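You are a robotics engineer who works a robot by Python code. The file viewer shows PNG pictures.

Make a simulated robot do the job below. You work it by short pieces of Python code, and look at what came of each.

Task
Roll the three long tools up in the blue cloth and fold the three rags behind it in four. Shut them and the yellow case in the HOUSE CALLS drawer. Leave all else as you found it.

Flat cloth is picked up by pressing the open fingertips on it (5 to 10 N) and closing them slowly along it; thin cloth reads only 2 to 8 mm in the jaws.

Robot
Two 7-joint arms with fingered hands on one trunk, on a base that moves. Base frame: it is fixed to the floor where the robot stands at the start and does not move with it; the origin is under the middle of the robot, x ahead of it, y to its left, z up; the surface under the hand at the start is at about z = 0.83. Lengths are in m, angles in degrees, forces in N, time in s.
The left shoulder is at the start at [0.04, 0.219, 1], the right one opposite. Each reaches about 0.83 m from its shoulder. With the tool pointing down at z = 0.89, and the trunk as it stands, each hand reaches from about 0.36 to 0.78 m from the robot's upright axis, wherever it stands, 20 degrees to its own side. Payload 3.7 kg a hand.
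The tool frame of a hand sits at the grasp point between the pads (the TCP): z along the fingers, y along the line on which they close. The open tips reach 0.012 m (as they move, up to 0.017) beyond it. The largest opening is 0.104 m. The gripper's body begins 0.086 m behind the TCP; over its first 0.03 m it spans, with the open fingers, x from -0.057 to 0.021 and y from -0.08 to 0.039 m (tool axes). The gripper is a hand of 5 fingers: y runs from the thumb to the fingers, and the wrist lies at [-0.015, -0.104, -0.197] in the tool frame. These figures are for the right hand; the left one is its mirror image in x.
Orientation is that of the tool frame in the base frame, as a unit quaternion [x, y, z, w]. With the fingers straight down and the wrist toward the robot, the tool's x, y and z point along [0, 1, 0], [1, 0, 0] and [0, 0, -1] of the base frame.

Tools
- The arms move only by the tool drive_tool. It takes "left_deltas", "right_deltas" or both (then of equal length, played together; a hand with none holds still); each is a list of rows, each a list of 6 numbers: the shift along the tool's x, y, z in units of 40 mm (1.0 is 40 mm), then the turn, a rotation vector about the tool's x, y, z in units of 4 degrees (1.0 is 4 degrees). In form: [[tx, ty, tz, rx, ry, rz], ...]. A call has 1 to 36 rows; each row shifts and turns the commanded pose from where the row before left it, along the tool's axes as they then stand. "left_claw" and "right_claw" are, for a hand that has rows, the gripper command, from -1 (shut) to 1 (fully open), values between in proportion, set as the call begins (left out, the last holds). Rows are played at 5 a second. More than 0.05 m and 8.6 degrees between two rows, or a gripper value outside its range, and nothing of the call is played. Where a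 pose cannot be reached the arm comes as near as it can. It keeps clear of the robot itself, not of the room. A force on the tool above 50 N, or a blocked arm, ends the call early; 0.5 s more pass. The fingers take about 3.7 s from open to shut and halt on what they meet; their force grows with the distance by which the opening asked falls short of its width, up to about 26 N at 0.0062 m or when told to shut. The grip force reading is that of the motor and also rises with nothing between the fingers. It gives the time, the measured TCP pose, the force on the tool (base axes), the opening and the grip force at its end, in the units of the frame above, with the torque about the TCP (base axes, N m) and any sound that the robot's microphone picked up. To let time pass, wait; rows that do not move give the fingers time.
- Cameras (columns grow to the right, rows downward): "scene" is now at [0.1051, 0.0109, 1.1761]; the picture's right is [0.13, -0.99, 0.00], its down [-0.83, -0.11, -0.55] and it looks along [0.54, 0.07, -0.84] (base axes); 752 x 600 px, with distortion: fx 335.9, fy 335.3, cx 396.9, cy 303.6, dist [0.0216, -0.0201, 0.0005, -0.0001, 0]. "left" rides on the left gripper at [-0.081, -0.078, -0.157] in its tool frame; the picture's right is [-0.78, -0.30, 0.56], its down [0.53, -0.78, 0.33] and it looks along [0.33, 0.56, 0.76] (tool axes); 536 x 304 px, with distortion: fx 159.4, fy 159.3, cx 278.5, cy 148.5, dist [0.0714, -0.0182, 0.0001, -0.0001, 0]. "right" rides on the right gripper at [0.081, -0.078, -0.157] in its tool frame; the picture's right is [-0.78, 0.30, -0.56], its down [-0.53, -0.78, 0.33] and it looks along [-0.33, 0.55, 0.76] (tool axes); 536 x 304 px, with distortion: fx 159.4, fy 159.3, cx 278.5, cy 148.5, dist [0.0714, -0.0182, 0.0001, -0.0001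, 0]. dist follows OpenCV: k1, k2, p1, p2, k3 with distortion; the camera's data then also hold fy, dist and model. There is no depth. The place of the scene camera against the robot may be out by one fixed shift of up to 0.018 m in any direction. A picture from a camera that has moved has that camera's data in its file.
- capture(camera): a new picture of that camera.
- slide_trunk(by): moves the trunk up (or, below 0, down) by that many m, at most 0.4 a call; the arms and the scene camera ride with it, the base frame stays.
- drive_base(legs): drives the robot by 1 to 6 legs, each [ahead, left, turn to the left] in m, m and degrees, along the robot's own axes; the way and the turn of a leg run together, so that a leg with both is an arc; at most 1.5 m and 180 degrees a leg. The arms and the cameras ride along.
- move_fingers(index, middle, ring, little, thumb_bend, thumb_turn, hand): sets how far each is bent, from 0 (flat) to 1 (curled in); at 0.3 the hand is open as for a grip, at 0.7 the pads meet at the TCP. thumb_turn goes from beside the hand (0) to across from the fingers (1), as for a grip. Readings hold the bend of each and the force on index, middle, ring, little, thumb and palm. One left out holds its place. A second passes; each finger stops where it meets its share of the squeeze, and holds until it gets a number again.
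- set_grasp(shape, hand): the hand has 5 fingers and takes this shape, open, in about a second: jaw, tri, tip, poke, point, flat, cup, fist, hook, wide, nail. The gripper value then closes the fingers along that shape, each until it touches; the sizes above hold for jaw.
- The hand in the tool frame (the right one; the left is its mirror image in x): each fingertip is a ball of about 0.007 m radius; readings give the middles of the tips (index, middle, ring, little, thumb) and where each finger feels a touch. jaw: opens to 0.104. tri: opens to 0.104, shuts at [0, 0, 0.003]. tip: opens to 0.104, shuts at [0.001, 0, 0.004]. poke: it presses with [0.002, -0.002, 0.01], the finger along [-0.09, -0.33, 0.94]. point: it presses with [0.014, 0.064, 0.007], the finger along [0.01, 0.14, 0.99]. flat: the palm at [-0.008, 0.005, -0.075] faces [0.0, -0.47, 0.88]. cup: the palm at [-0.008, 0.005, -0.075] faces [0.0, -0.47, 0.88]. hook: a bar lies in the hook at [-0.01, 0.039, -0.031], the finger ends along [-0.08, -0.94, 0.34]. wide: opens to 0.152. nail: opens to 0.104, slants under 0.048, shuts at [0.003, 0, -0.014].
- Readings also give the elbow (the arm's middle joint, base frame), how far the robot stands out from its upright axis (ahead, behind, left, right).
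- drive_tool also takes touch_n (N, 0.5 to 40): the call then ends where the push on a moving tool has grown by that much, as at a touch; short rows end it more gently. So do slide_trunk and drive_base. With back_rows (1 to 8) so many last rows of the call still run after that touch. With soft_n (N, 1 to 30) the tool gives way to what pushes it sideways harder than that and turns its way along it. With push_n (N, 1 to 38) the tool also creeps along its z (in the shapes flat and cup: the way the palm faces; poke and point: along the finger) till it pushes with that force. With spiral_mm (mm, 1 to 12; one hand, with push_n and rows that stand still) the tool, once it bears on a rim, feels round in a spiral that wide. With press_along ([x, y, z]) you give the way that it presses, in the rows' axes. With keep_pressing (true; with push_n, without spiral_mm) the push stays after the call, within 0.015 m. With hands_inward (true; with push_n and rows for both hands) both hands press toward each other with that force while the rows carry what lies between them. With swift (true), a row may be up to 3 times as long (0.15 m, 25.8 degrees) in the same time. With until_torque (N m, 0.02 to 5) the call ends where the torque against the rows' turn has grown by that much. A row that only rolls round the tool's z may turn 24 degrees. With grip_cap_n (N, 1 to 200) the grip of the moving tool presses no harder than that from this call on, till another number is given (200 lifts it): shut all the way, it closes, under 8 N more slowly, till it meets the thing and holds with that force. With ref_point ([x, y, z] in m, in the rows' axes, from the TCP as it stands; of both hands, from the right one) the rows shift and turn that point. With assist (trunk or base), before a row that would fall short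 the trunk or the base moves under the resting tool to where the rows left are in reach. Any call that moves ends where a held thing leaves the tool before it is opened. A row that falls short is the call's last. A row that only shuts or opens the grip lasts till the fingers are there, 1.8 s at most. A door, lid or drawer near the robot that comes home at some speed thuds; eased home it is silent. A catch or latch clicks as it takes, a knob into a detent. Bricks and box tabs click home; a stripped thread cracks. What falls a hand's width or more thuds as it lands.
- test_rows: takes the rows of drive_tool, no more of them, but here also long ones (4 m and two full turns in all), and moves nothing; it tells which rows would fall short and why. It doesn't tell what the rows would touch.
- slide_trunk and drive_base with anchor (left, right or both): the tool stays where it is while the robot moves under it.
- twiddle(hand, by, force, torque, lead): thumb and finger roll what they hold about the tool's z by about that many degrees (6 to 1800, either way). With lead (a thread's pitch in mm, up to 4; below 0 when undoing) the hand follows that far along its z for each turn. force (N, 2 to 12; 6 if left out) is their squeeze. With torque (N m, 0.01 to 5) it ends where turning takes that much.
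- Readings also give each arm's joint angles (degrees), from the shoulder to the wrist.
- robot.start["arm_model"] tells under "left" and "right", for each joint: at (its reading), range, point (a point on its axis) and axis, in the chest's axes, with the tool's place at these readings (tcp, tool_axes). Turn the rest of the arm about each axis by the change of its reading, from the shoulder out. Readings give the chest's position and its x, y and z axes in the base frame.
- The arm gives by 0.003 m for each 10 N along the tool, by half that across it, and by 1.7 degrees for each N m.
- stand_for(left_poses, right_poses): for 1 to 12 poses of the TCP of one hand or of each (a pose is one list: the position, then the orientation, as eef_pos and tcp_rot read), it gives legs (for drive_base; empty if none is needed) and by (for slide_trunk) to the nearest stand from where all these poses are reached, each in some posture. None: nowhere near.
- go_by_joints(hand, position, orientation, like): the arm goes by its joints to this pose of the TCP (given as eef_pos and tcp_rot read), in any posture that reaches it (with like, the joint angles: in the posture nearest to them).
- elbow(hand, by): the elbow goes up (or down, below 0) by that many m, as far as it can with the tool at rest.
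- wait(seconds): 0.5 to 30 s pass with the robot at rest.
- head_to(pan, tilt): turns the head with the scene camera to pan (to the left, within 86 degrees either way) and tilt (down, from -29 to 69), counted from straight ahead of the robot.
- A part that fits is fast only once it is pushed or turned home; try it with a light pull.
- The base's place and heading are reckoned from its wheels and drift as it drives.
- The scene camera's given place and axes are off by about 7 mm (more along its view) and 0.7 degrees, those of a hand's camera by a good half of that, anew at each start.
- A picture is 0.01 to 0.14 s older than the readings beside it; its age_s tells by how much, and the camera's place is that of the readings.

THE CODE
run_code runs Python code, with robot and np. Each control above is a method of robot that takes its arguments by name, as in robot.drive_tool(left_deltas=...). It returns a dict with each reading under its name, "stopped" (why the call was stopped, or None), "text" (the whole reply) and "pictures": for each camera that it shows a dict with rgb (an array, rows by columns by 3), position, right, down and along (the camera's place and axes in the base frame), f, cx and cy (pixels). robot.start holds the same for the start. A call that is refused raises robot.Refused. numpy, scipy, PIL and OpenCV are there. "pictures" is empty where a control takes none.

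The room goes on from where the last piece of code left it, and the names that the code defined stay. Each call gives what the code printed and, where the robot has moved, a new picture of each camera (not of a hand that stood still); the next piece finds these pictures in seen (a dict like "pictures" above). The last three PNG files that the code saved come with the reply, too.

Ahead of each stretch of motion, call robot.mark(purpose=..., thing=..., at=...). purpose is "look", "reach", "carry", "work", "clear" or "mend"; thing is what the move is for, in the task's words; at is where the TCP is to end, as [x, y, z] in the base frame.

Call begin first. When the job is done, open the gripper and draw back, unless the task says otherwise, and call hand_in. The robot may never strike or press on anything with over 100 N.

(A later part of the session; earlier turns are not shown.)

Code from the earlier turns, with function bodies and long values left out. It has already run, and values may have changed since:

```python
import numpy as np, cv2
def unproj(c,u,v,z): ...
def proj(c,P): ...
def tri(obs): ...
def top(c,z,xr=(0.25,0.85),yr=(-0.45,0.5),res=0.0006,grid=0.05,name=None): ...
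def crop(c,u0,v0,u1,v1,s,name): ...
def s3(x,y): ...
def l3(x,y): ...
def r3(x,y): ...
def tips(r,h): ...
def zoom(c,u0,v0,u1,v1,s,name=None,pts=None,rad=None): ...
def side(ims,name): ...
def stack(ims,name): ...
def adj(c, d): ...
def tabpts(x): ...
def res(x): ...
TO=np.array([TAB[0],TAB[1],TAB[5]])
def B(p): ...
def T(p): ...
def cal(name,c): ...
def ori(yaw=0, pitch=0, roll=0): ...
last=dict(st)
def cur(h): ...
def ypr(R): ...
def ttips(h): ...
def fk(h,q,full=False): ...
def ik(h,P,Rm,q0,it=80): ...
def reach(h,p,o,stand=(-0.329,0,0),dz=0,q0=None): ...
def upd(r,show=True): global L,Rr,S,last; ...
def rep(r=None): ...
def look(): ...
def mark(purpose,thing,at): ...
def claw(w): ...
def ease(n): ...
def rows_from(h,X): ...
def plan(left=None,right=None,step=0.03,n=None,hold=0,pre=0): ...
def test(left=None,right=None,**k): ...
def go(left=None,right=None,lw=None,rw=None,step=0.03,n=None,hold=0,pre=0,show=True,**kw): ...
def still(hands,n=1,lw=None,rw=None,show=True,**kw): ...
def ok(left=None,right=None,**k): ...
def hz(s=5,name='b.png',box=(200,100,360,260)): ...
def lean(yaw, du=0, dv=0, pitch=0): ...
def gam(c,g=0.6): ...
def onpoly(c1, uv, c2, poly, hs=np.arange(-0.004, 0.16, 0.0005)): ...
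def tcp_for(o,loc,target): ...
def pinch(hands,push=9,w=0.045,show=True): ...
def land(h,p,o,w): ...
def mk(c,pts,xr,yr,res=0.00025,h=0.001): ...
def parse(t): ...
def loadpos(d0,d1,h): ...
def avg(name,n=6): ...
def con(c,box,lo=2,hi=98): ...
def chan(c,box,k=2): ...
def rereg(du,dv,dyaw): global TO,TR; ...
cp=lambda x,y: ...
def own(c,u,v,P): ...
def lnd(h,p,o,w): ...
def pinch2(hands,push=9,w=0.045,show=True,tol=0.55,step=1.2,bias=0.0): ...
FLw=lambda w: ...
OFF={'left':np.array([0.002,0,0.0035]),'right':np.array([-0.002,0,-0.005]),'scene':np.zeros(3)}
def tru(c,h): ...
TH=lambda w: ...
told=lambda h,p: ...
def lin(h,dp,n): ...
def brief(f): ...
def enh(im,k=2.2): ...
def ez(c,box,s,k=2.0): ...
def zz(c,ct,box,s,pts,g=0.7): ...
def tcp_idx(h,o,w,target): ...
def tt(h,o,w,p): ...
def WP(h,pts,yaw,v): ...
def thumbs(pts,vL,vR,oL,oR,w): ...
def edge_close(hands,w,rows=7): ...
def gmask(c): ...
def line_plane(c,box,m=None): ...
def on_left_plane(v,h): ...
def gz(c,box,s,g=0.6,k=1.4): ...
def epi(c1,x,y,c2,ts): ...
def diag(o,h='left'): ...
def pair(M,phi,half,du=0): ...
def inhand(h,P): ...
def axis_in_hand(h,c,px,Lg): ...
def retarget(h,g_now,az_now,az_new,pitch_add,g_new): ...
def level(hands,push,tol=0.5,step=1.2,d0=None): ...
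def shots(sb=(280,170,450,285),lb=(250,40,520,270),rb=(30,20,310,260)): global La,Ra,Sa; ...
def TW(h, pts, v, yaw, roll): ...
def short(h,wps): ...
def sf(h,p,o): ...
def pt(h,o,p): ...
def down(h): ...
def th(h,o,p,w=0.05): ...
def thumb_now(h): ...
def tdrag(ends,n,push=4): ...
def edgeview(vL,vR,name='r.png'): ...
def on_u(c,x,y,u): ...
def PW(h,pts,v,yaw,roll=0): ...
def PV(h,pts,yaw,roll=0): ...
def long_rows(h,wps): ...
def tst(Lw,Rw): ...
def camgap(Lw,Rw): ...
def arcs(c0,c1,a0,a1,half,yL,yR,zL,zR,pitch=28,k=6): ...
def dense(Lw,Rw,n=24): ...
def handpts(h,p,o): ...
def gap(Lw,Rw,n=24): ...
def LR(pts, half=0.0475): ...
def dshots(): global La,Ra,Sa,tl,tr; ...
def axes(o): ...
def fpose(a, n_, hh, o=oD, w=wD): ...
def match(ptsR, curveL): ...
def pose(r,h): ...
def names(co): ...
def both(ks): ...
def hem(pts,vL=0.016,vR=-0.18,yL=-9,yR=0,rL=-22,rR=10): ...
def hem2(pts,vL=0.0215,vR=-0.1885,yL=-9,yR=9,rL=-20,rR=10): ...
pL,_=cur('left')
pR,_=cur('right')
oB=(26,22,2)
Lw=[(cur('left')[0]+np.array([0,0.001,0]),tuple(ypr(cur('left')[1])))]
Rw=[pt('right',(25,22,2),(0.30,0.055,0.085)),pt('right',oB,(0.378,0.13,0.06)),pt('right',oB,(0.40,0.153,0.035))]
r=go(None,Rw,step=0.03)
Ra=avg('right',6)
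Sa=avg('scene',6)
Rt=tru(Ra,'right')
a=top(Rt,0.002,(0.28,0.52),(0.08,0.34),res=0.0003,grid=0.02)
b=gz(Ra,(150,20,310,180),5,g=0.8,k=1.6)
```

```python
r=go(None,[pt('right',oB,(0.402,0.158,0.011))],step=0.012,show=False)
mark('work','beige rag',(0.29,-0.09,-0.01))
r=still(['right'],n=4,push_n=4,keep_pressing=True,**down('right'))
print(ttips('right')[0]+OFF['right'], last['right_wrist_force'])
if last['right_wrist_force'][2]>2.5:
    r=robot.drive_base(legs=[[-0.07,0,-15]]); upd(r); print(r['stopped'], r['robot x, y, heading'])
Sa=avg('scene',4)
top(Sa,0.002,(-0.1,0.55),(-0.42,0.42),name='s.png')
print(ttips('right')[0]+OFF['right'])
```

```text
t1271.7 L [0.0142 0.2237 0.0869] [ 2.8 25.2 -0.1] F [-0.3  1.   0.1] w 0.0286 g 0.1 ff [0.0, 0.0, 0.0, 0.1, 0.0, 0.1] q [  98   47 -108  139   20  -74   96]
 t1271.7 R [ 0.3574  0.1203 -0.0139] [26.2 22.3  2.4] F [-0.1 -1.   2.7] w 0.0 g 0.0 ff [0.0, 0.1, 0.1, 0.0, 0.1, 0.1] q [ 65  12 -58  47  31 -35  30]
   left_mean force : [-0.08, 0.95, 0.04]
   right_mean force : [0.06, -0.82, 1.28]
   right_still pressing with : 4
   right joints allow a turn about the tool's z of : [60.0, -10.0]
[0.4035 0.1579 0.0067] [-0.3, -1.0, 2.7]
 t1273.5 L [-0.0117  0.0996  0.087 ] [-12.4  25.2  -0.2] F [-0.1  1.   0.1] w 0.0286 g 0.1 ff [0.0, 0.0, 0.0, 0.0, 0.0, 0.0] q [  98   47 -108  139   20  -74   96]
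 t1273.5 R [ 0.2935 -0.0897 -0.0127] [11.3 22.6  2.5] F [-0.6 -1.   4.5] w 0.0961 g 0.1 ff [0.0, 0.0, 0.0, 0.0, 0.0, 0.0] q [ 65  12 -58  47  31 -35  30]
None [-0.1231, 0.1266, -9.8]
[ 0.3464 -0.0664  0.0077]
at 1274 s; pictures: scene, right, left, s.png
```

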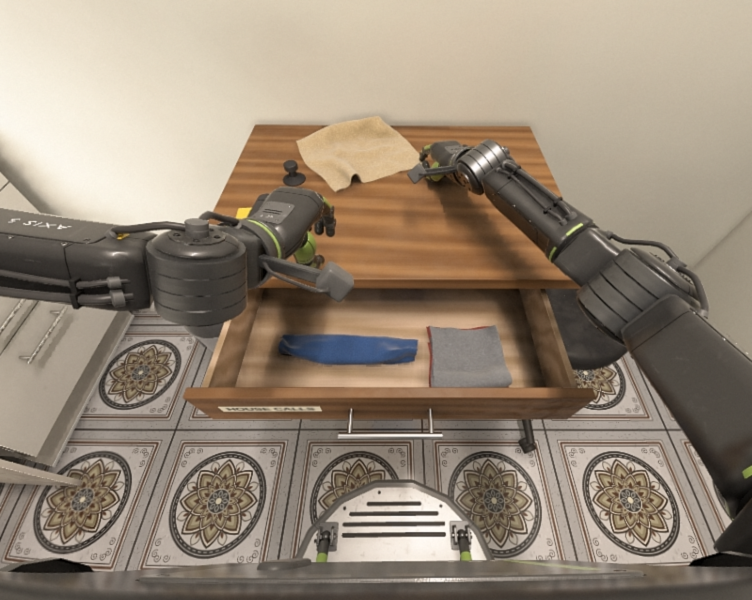

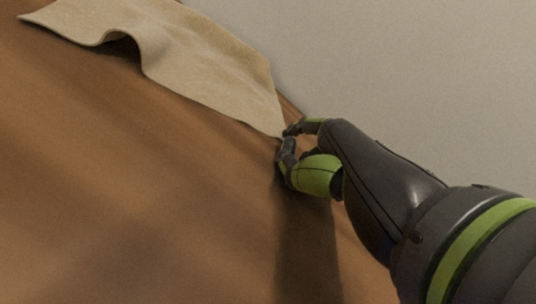

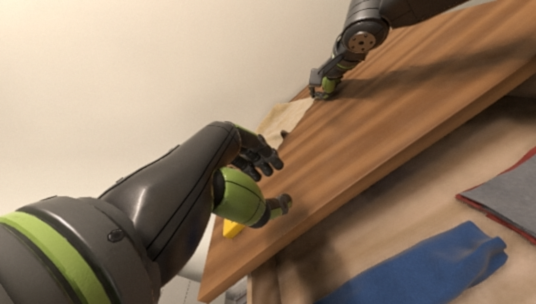

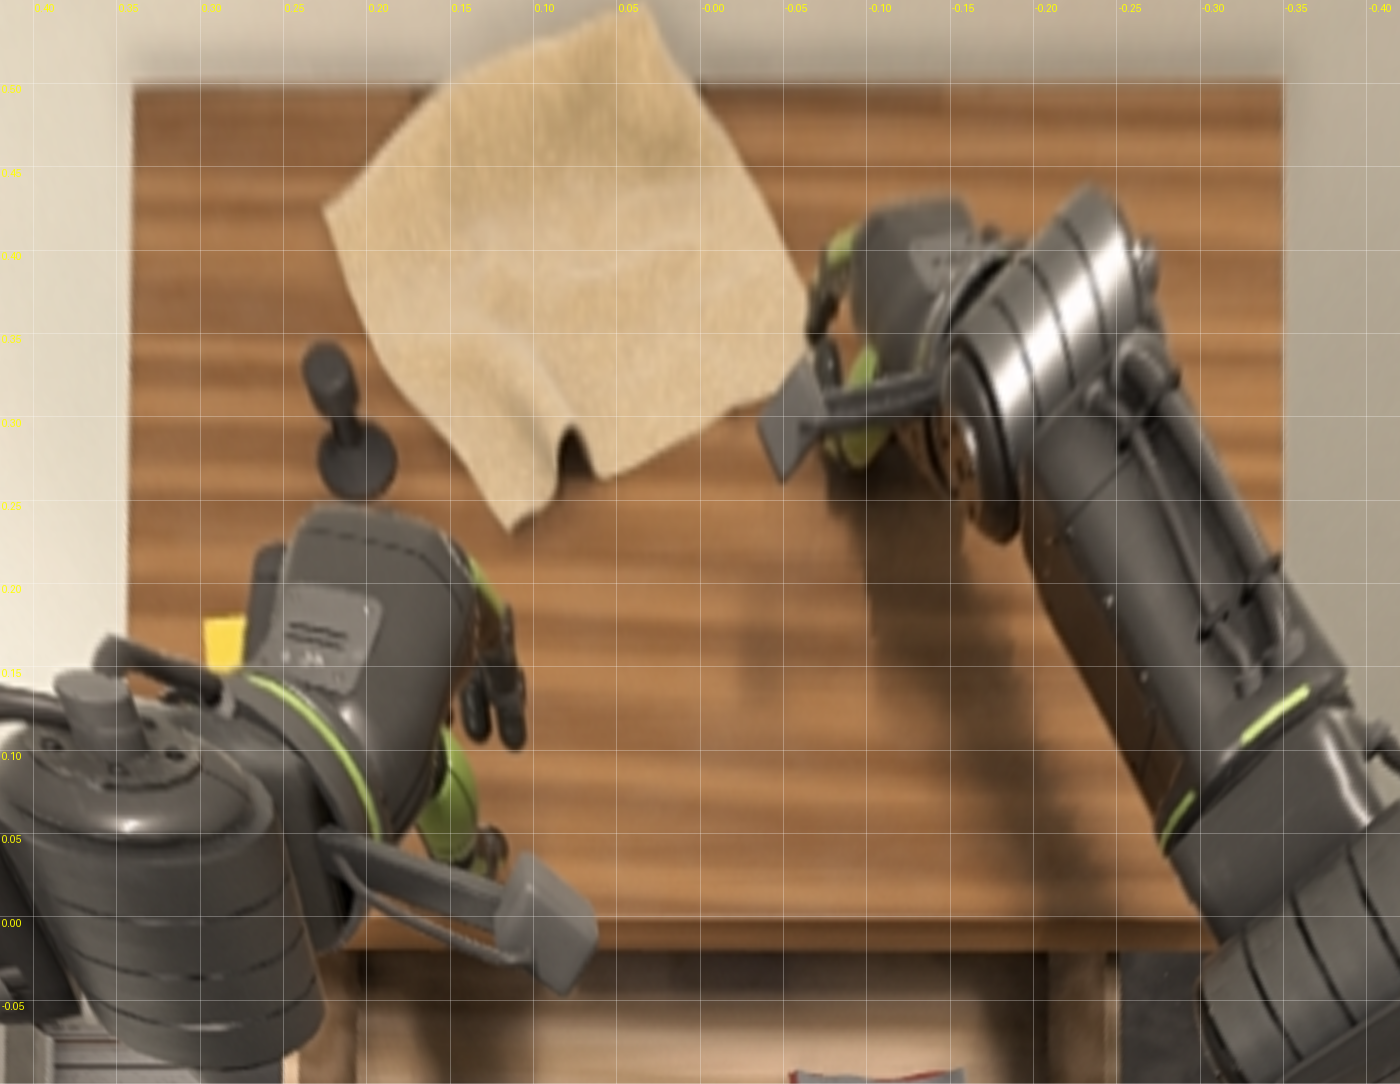

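```python
z=ttips('right')[0][2]+OFF['right'][2]
Rw=[pt('right',(11,22,2),(0.285,-0.105,z)),pt('right',(10,22,2),(0.2,-0.125,z)),pt('right',(10,22,2),(0.115,-0.15,z)),pt('right',(11,21,2),(0.05,-0.198,z))]
print(short('right',Rw))
mark('work','beige rag',tuple(Rw[-1][0]))
r=go(None,Rw,step=0.018,pre=1,push_n=4,**down('right'))
print(ttips('right')[0], T(np.array(last['right_elbow'])))
Sa=avg('scene',4)
top(Sa,0.002,(-0.05,0.45),(-0.36,0.30),res=0.0005,grid=0.05,name='s.png')
```

```text
ok
 t1278.6 L [-0.0123  0.0987  0.0872] [-12.3  25.2  -0. ] F [-0.1  1.1  0. ] w 0.0286 g 0.1 ff [0.0, 0.1, 0.0, 0.1, 0.0, 0.0] q [  98   47 -108  138   20  -74   96]
 t1278.6 R [-0.003  -0.2238 -0.0126] [11.  21.7  2.2] F [-0.3 -0.5  4.1] w 0.0961 g 0.1 ff [0.0, 0.0, 0.0, 0.0, 0.1, 0.1] q [ 23  64 -42 130  16 -52  58]
   right joints allow a turn about the tool's z of : [70.0, -30.0]
[ 0.0505 -0.1997  0.0104] [-0.356  -0.4995  0.1261]
at 1279 s; pictures: scene, right, s.png
```

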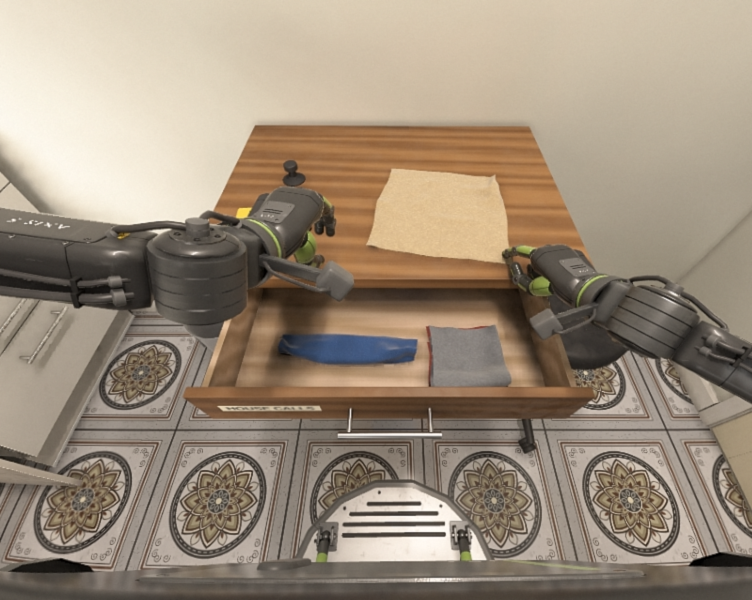

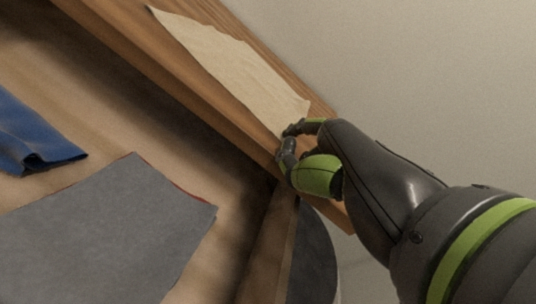

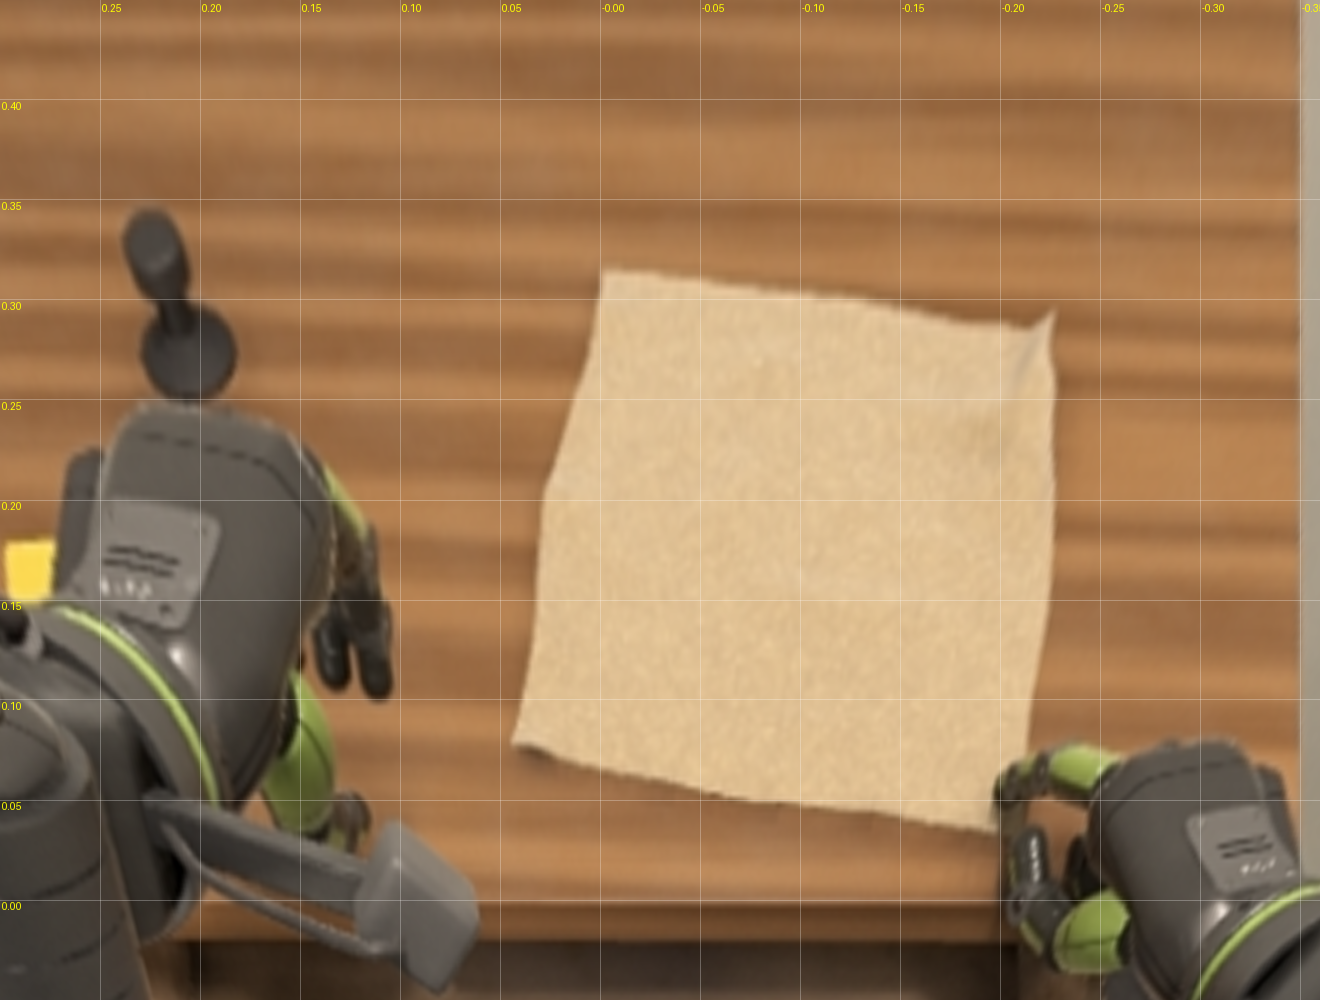

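```python
TO0=TO.copy(); p_before=cur('right')[0].copy()
rereg(-0.0015,-0.002,0)
print(cur('right')[0]-p_before, TO-TO0)
Sa=avg('scene',4)
top(Sa,0.0,(-0.05,0.53),(-0.38,0.38),res=0.0005,grid=0.05,name='s.png')
```

```text
[0.0015 0.002  0.    ] [-0.0018 -0.0017  0.    ]
at 1279 s; pictures: s.png
```

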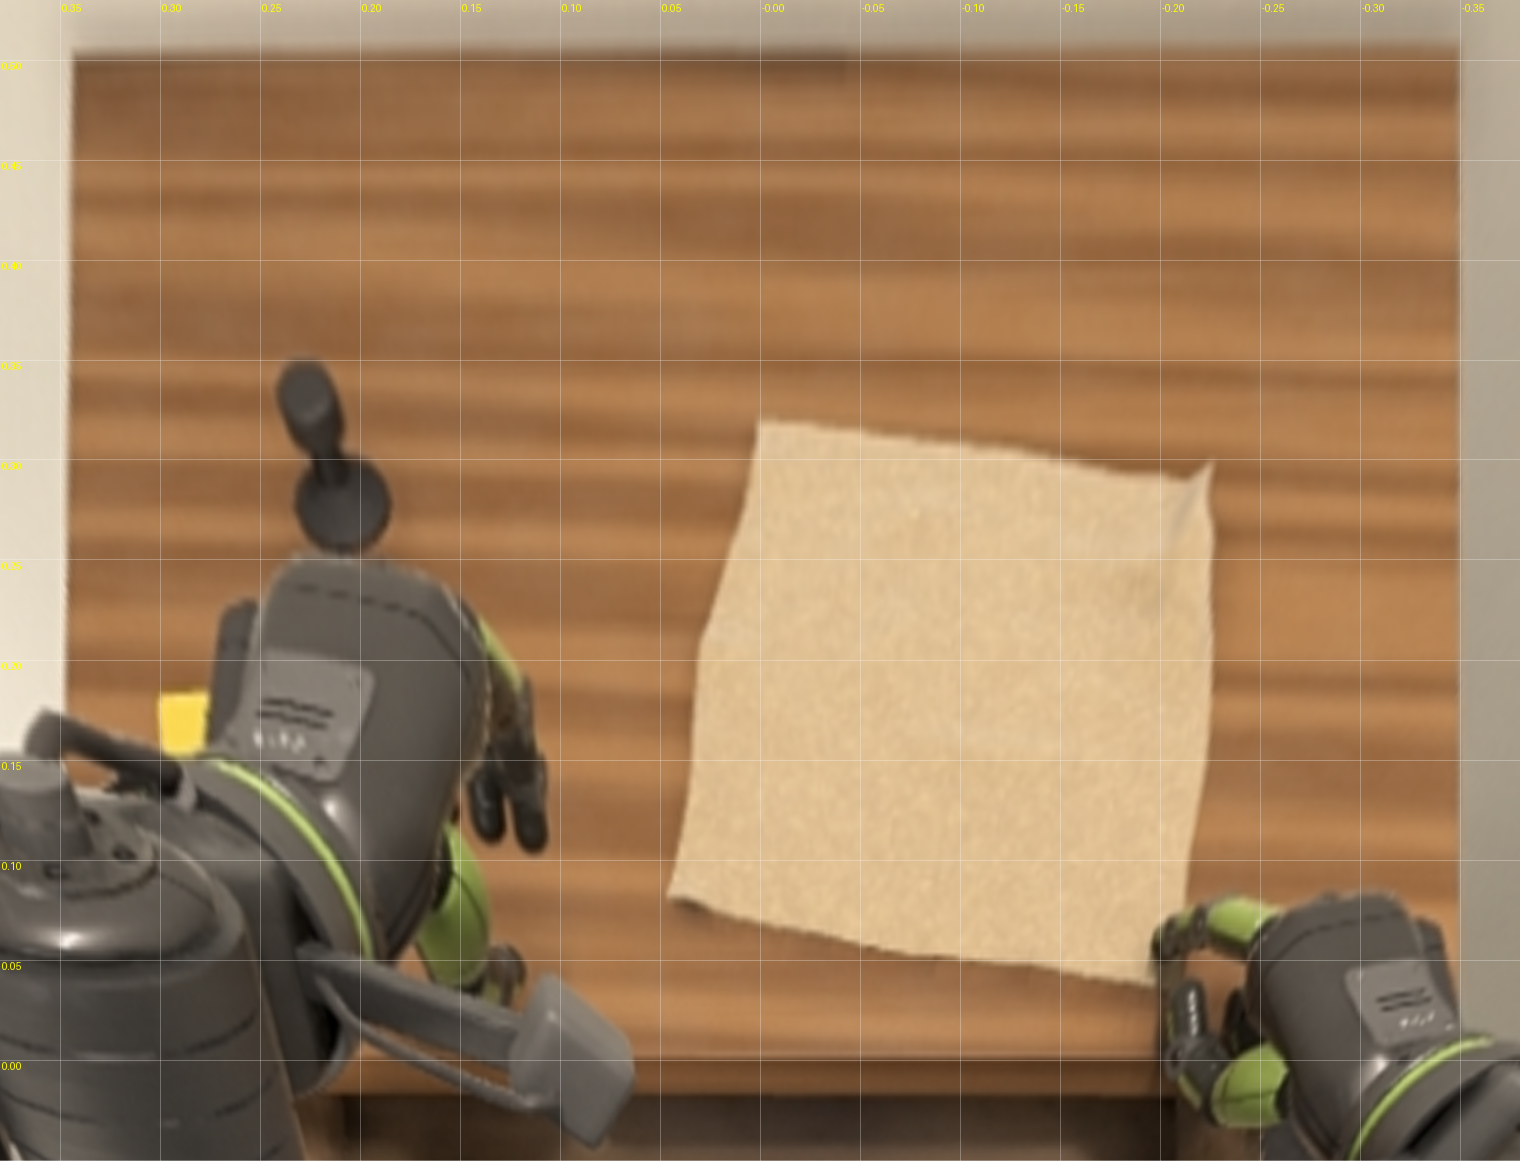

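```python
mark('reach','beige rag',(0.083,-0.19,0.035))
pR,_=cur('right')
Rw=[(pR+np.array([0.012,0.003,0.025]),(11,22,2)),(np.array([0.075,-0.195,0.062]),(10,27,1))]
Lw=[th('left',(-11,27,0),(0.04,0.06,0.065)),th('left',(-10,29,0),(0.083,0.033,0.042))]
r=go(Lw,Rw,lw=0.05,step=0.025,show=False)
r=robot.set_grasp(shape='jaw',hand='right'); upd(r)
Sa=avg('scene',4); La=avg('left',4); Ra=avg('right',4); Lt=tru(La,'left'); Rt=tru(Ra,'right')
a=top(Lt,0.002,(0.0,0.16),(-0.06,0.10),res=0.00025,grid=0.02)
b=top(Rt,0.002,(-0.02,0.14),(-0.26,-0.10),res=0.00025,grid=0.02)
side([a,b],'s.png')
```

```text
t1282.4 L [0.1083 0.0278 0.0562] [-10.2  28.7  -0.2] F [-0.1  1.2 -0.1] w 0.0491 g 0.0 ff [0.0, 0.1, 0.1, 0.0, 0.0, 0.0] q [  91   28 -106  109   16  -67   97]
 t1282.4 R [ 0.0765 -0.1937  0.0579] [10.3 26.1  1.1] F [ 0.  -0.6  0. ] w 0.098 g 0.1 ff [0.0, 0.0, 0.0, 0.1, 0.0, 0.0] q [ 40  51 -43 121  23 -61  49]
at 1283 s; pictures: scene, right, left, s.png
```

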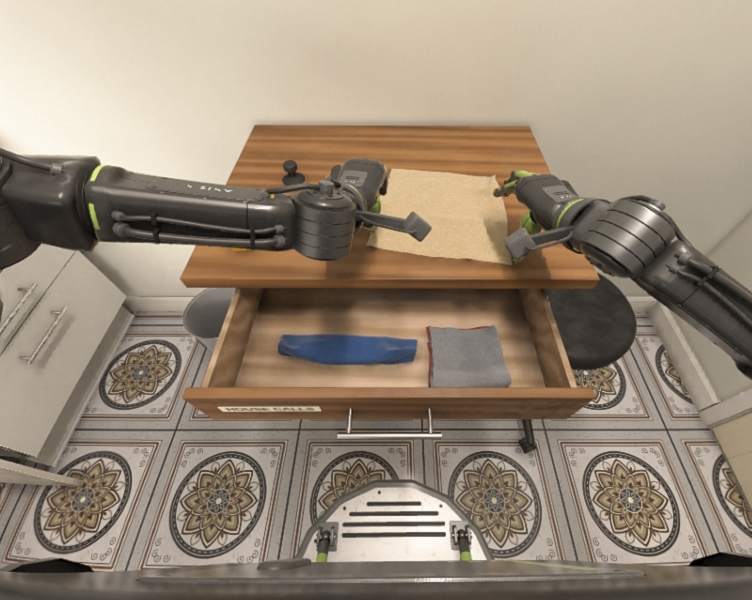

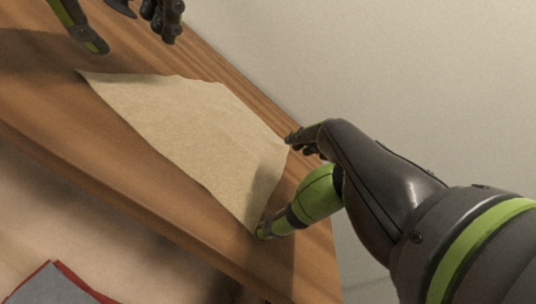

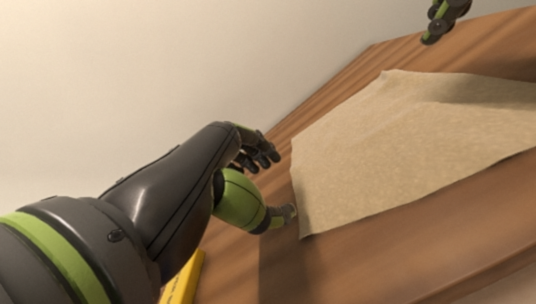

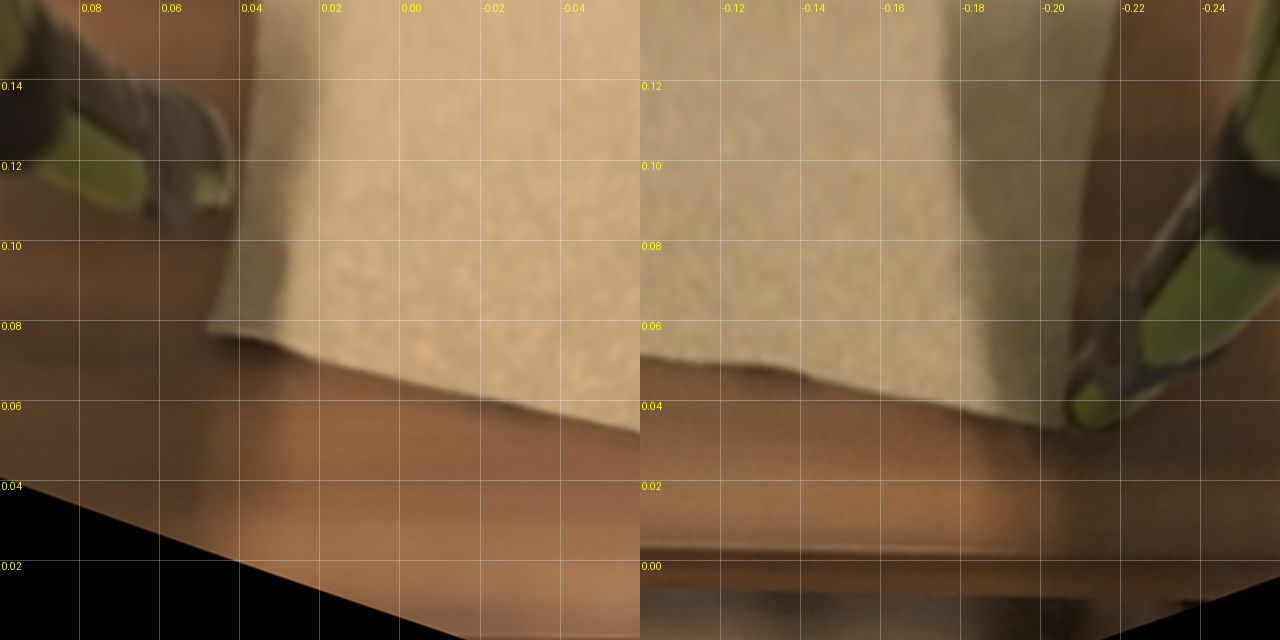

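```python
Lw=[th('left',(-10,30,0),(0.091,0.03,0.028)),th('left',(-10,30,0),(0.093,0.029,0.012))]
Rw=[th('right',(10,30,0),(0.052,-0.195,0.028)),th('right',(10,30,0),(0.057,-0.195,0.012))]
r=go(Lw,Rw,rw=0.05,n=7,pre=3,show=False)
mark('work','beige rag',(0.03,0.03,0.025))
r=still(['left','right'],n=4,push_n=4,**down('left'))
print(thumb_now('left'),thumb_now('right'))
r=tdrag({'left':(0.003,0.035),'right':(0.003,-0.1915)},7)
mark('reach','beige rag',(0.008,0.03,0.021))
w=0.045; oL=(-9,46,0); oR=(9,46,0); vL=0.034; vR=-0.191
Lw=[th('left',(-10,33,0),(-0.002,vL,0.022),w=w),th('left',(-9,40,0),(-0.027,vL,0.02),w=w),th('left',oL,(-0.042,vL,0.003),w=w),th('left',oL,(-0.036,vL,-0.02),w=w)]
Rw=[th('right',(10,33,0),(-0.002,vR,0.022),w=w),th('right',(9,40,0),(-0.027,vR,0.02),w=w),th('right',oR,(-0.042,vR,0.003),w=w),th('right',oR,(-0.036,vR,-0.02),w=w)]
print(tst(Lw,Rw))
r=go(Lw,Rw,lw=w,rw=w,step=0.015)
Sa=avg('scene',4); La=avg('left',4); Ra=avg('right',4); Lt=tru(La,'left'); Rt=tru(Ra,'right')
side([gz(La,(250,100,400,230),6,g=0.6,k=1.4),gz(Ra,(160,100,310,230),6,g=0.6,k=1.4)],'s.png')
top(Sa,0.002,(-0.06,0.3),(-0.26,0.1),res=0.0004,grid=0.02,name='r.png')
print(T(np.array(last['right_elbow'])))
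```

```text
t1287.2 L [0.1167 0.0247 0.0231] [-9.9 30.1  0. ] F [-0.7  1.6  3.1] w 0.0494 g 0.0 ff [0.0, 0.0, 0.0, 0.1, 0.1, 0.0] q [  87   26 -108  105    9  -66  101]
 t1287.2 R [ 0.0845 -0.1911  0.032 ] [ 9.7 29.9  0.1] F [-0.5 -0.8  3.5] w 0.0494 g 0.2 ff [0.0, 0.0, 0.0, 0.0, 0.0, 0.0] q [ 35  49 -43 119  12 -56  52]
   left_mean force : [-0.17, 0.98, 1.26]
   right_mean force : [-0.26, -0.58, 1.55]
   left joints allow a turn about the tool's z of : [360.0, -120.0]
   right joints allow a turn about the tool's z of : [110.0, -230.0]
[0.0942 0.029  0.0089] [ 0.0572 -0.1945  0.0079]
 t1289.1 L [0.0265 0.03   0.024 ] [-9.9 30.2 -0.1] F [1.2 0.7 6.4] w 0.0505 g 0.0 ff [0.0, 0.1, 0.0, 0.0, 1.4, 0.0] q [  83   30 -108  124    5  -82  102]
 t1289.1 R [ 0.0307 -0.1879  0.0324] [ 9.6 30.1 -0.2] F [ 1.1 -0.8  6.4] w 0.0502 g 0.1 ff [0.1, 0.0, 0.0, 0.0, 0.0, 0.0] q [ 28  53 -41 130   8 -60  56]
   left_touch : [None, None, None, None, [-0.0033, -0.036, 0.0122]]
   left joints allow a turn about the tool's z of : [240.0, -80.0]
   right joints allow a turn about the tool's z of : [100.0, -280.0]
left [0.0023 0.0348 0.0089]
right [ 0.0034 -0.1913  0.0082]
ok
 t1291.5 L [-0.0201  0.0318 -0.0022] [-8.8 46.   0.4] F [-0.4  1.1  0.3] w 0.0435 g 0.1 ff [0.1, 0.1, 0.0, 0.0, 0.0, 0.0] q [  74   26 -120  126  -25  -99  110]
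 t1291.5 R [-0.0165 -0.1881  0.0052] [ 8.8 45.9 -0.2] F [-0.2 -0.5  0.4] w 0.0427 g 0.0 ff [0.0, 0.1, 0.0, 0.0, 0.0, 0.1] q [  0  52 -35 134 -34 -46  75]
   left joints allow a turn about the tool's z of : [110.0, -90.0]
   right joints allow a turn about the tool's z of : [100.0, -60.0]
[-0.4124 -0.4617  0.055 ]
at 1292 s; pictures: scene, right, left, s.png, r.png
```

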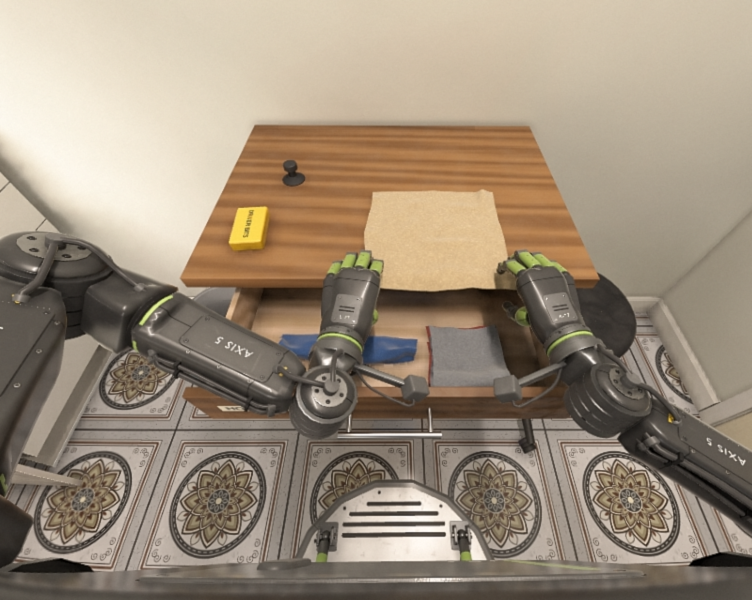

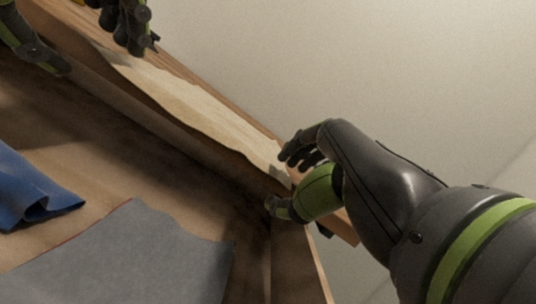

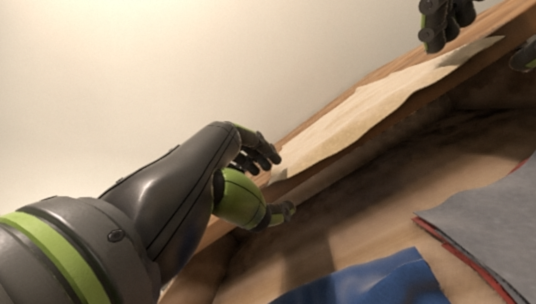

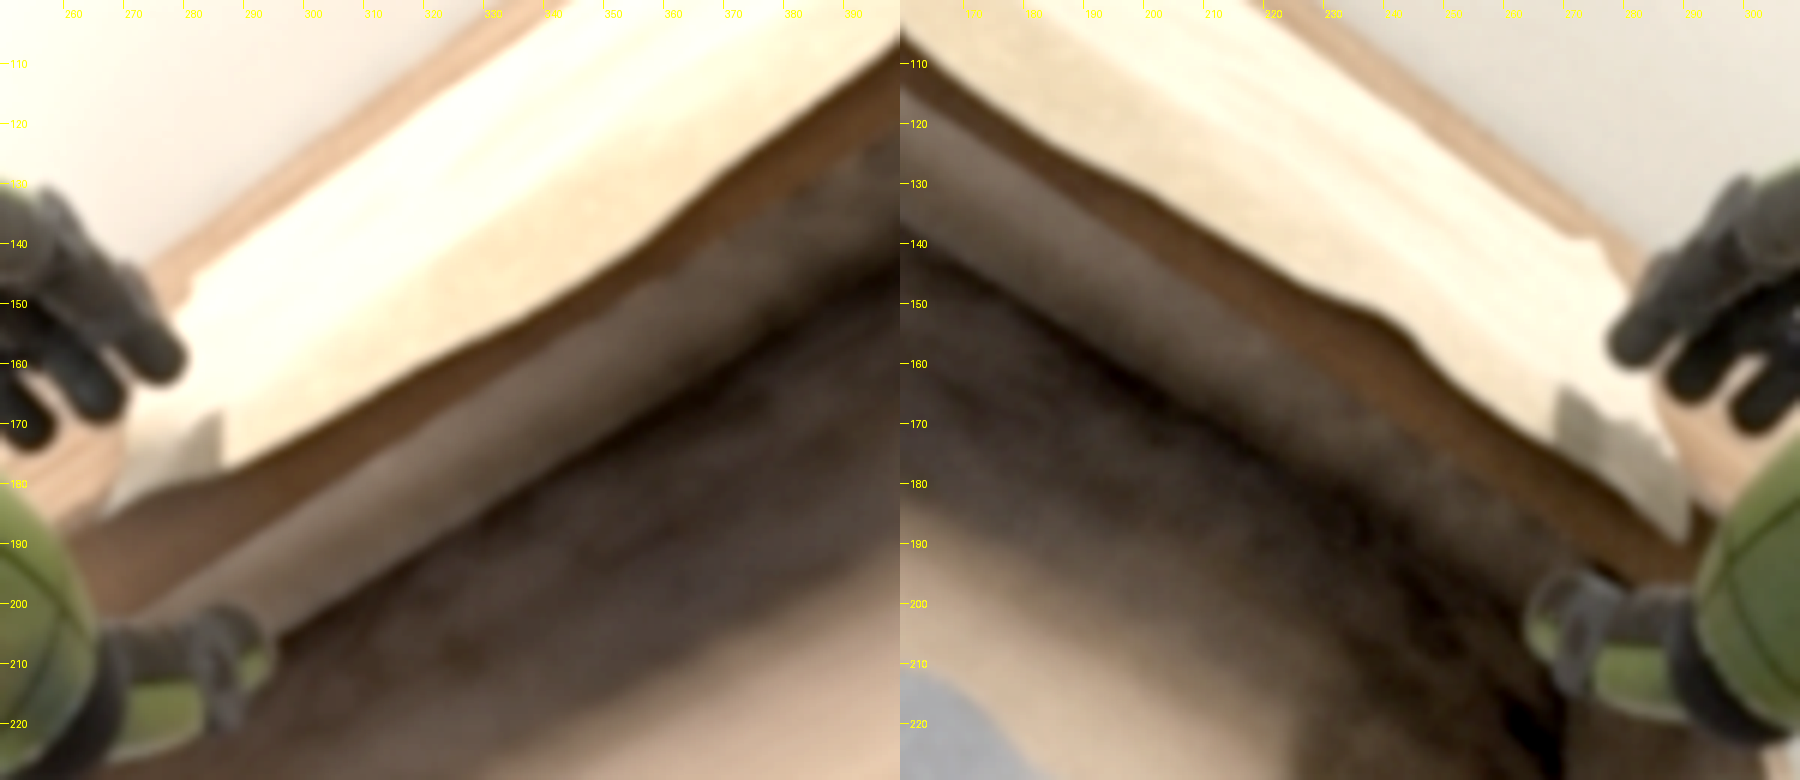

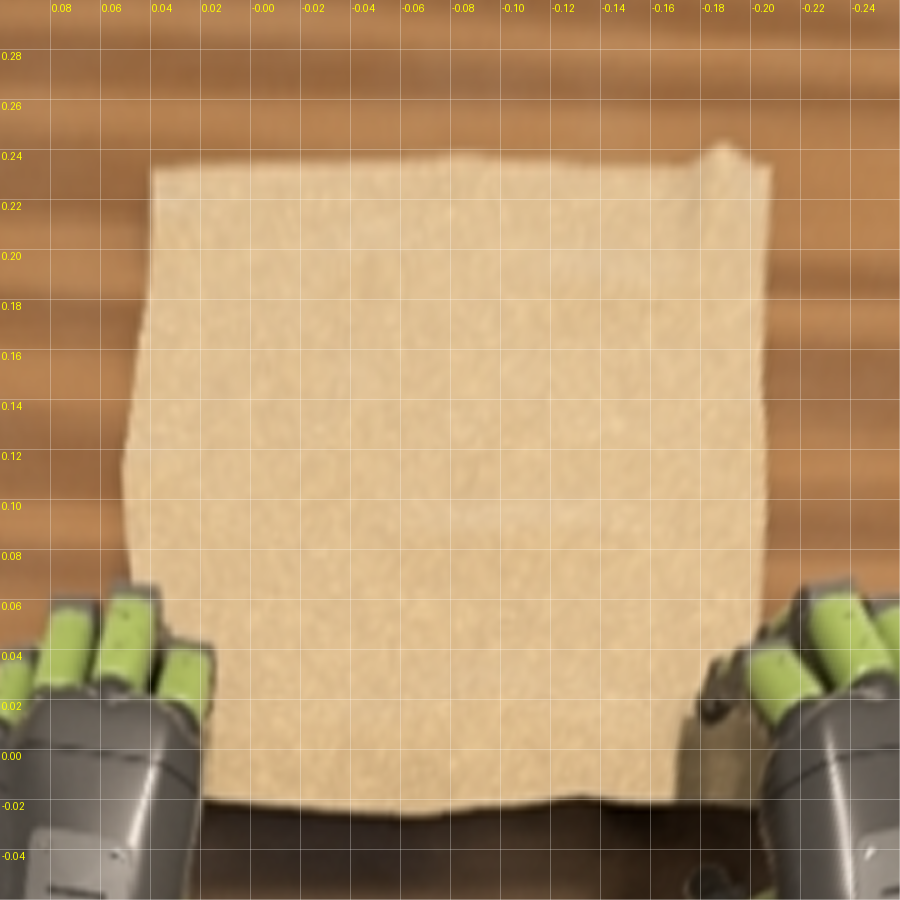

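```python
Lw,Rw=thumbs([(-0.02,-0.024),(-0.012,-0.017),(-0.011,-0.005),(-0.011,0.002)],vL,vR,oL,oR,w)
r=go(Lw,Rw,step=0.01,show=False)
r=edge_close(['left','right'],w,rows=8)
La=avg('left',4); Ra=avg('right',4)
side([gz(La,(250,100,400,230),6,g=0.6,k=1.4),gz(Ra,(160,100,310,230),6,g=0.6,k=1.4)],'s.png')
print(cur('left')[0]+OFF['left'],cur('right')[0]+OFF['right'])
```

```text
t1295.9 L [-0.0061  0.0322  0.0094] [-8.9 46.  -0. ] F [0.2 1.2 0.1] w 0.0 g 25.7 ff [0.0, 0.1, 0.0, 0.0, 0.1, 0.0] q [  75   27 -118  126  -23  -96  110]
 t1295.9 R [-0.0012 -0.1897  0.019 ] [ 9.2 45.9  0.3] F [ 0.2 -0.4  0.1] w 0.0 g 25.3 ff [0.1, 0.0, 0.0, 0.0, 0.0, 0.0] q [  4  53 -35 133 -29 -46  74]
   left_mean force : [0.27, 0.99, 0.12]
   right_mean force : [0.04, -0.41, 0.21]
   left joints allow a turn about the tool's z of : [110.0, -90.0]
   right joints allow a turn about the tool's z of : [100.0, -60.0]
[-0.0041  0.0322  0.0129] [-0.0032 -0.1897  0.014 ]
at 1296 s; pictures: scene, right, left, s.png
```

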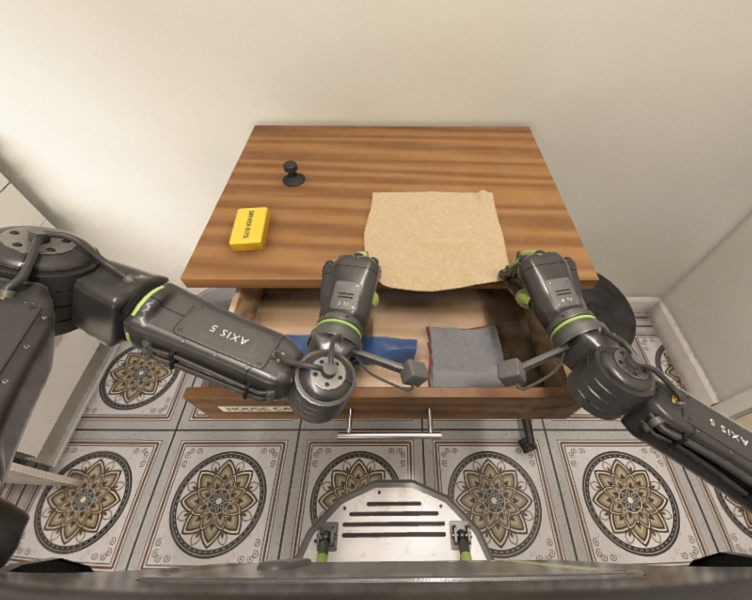

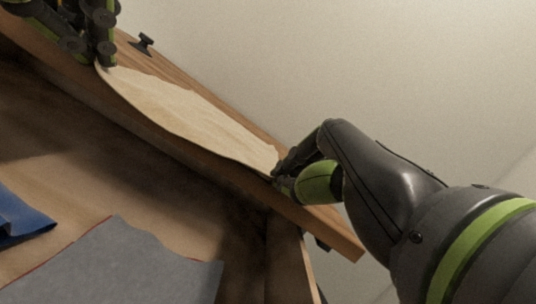

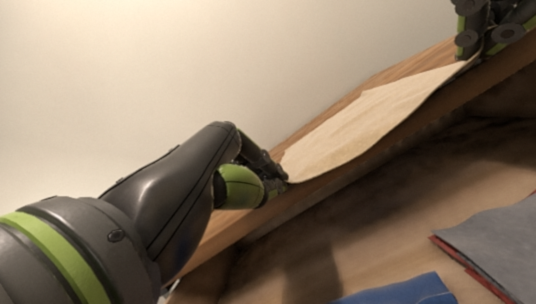

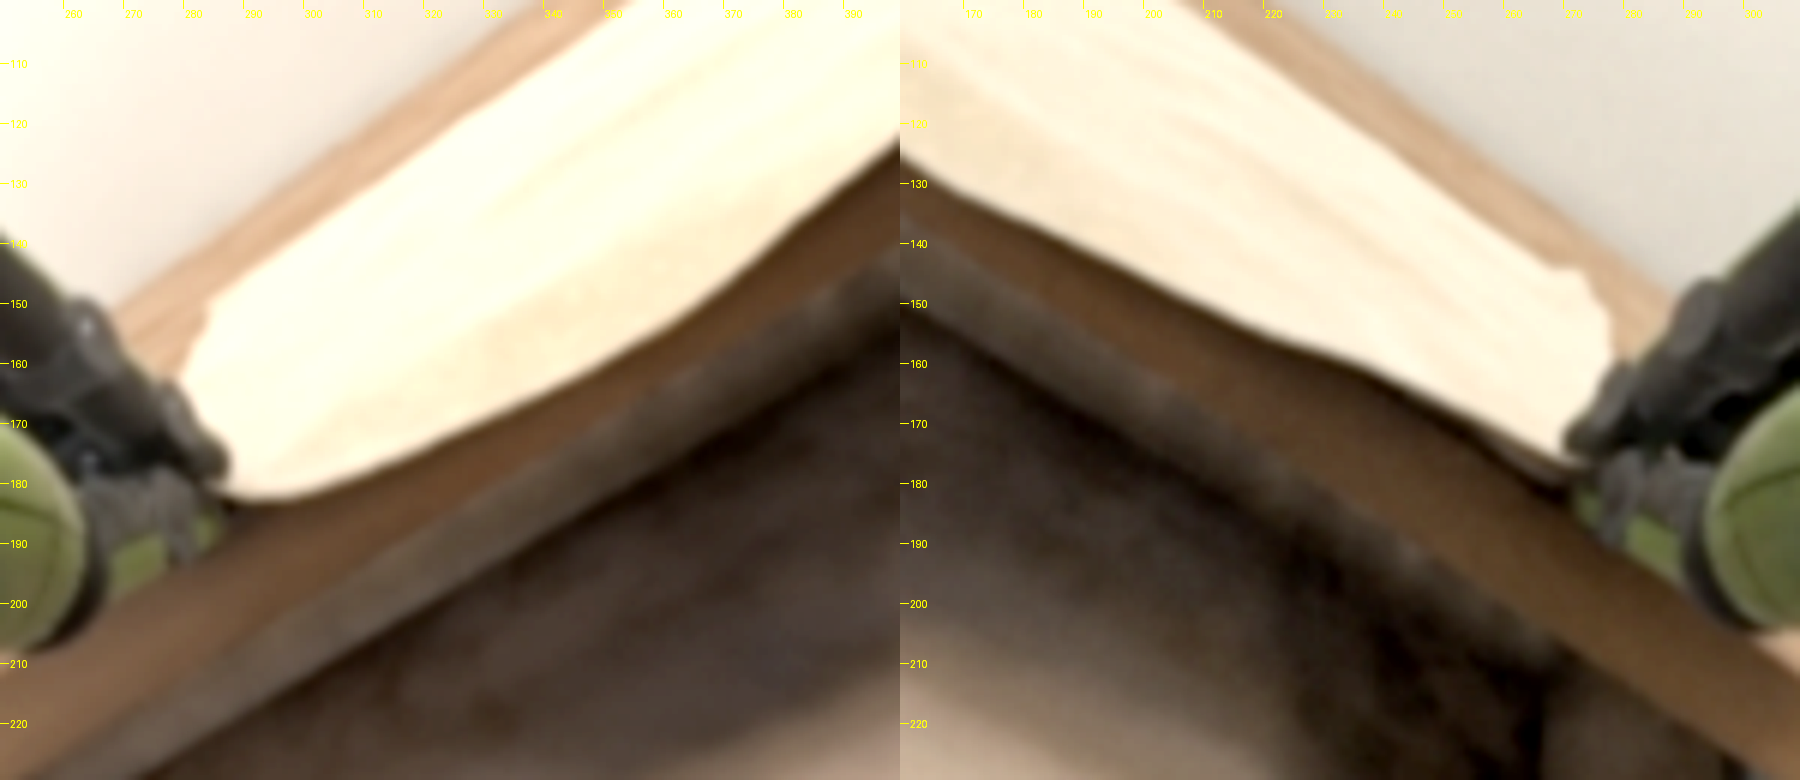

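```python
pts=[(0.005,0.04,40),(0.05,0.072,28),(0.10,0.082,15),(0.15,0.07,3),(0.193,0.045,-6)]
Lw=[(told('left',np.array([u,0.031-0.0013*i,h_])),(-9,p,-3)) for i,(u,h_,p) in enumerate(pts)]
Rw=[(told('right',np.array([u,-0.189-0.0008*i,h_])),(9,p,3)) for i,(u,h_,p) in enumerate(pts)]
print(tst(Lw,Rw))
mark('work','beige rag',(0.21,0.025,0.02))
r=go(Lw,Rw,step=0.018)
Sa=avg('scene',4); La=avg('left',4); Ra=avg('right',4); Lt=tru(La,'left'); Rt=tru(Ra,'right')
ims=[top(c,0.002,(0.05,0.30),(-0.25,0.08),res=0.00055,grid=0.05) for c in (Sa,Lt,Rt)]
side(ims,'s.png')
```

```text
ok
 t1299.6 L [0.1916 0.025  0.0417] [-9.3 -6.  -3.2] F [-0.3  1.2  0.3] w 0.0 g 25.4 ff [0.0, 0.0, 0.0, 0.1, 0.1, 0.0] q [ 92  11 -97  56  78 -60  42]
 t1299.6 R [ 0.1959 -0.1918  0.0511] [ 9.3 -5.8  2.8] F [ 0.3 -0.8 -0.4] w 0.0 g 26.3 ff [0.1, 0.0, 0.0, 0.1, 0.0, 0.1] q [ 71  25 -50  63  52 -78  18]
   left joints allow a turn about the tool's z of : [50.0, -50.0]
   right joints allow a turn about the tool's z of : [80.0, -50.0]
at 1300 s; pictures: scene, right, left, s.png
```

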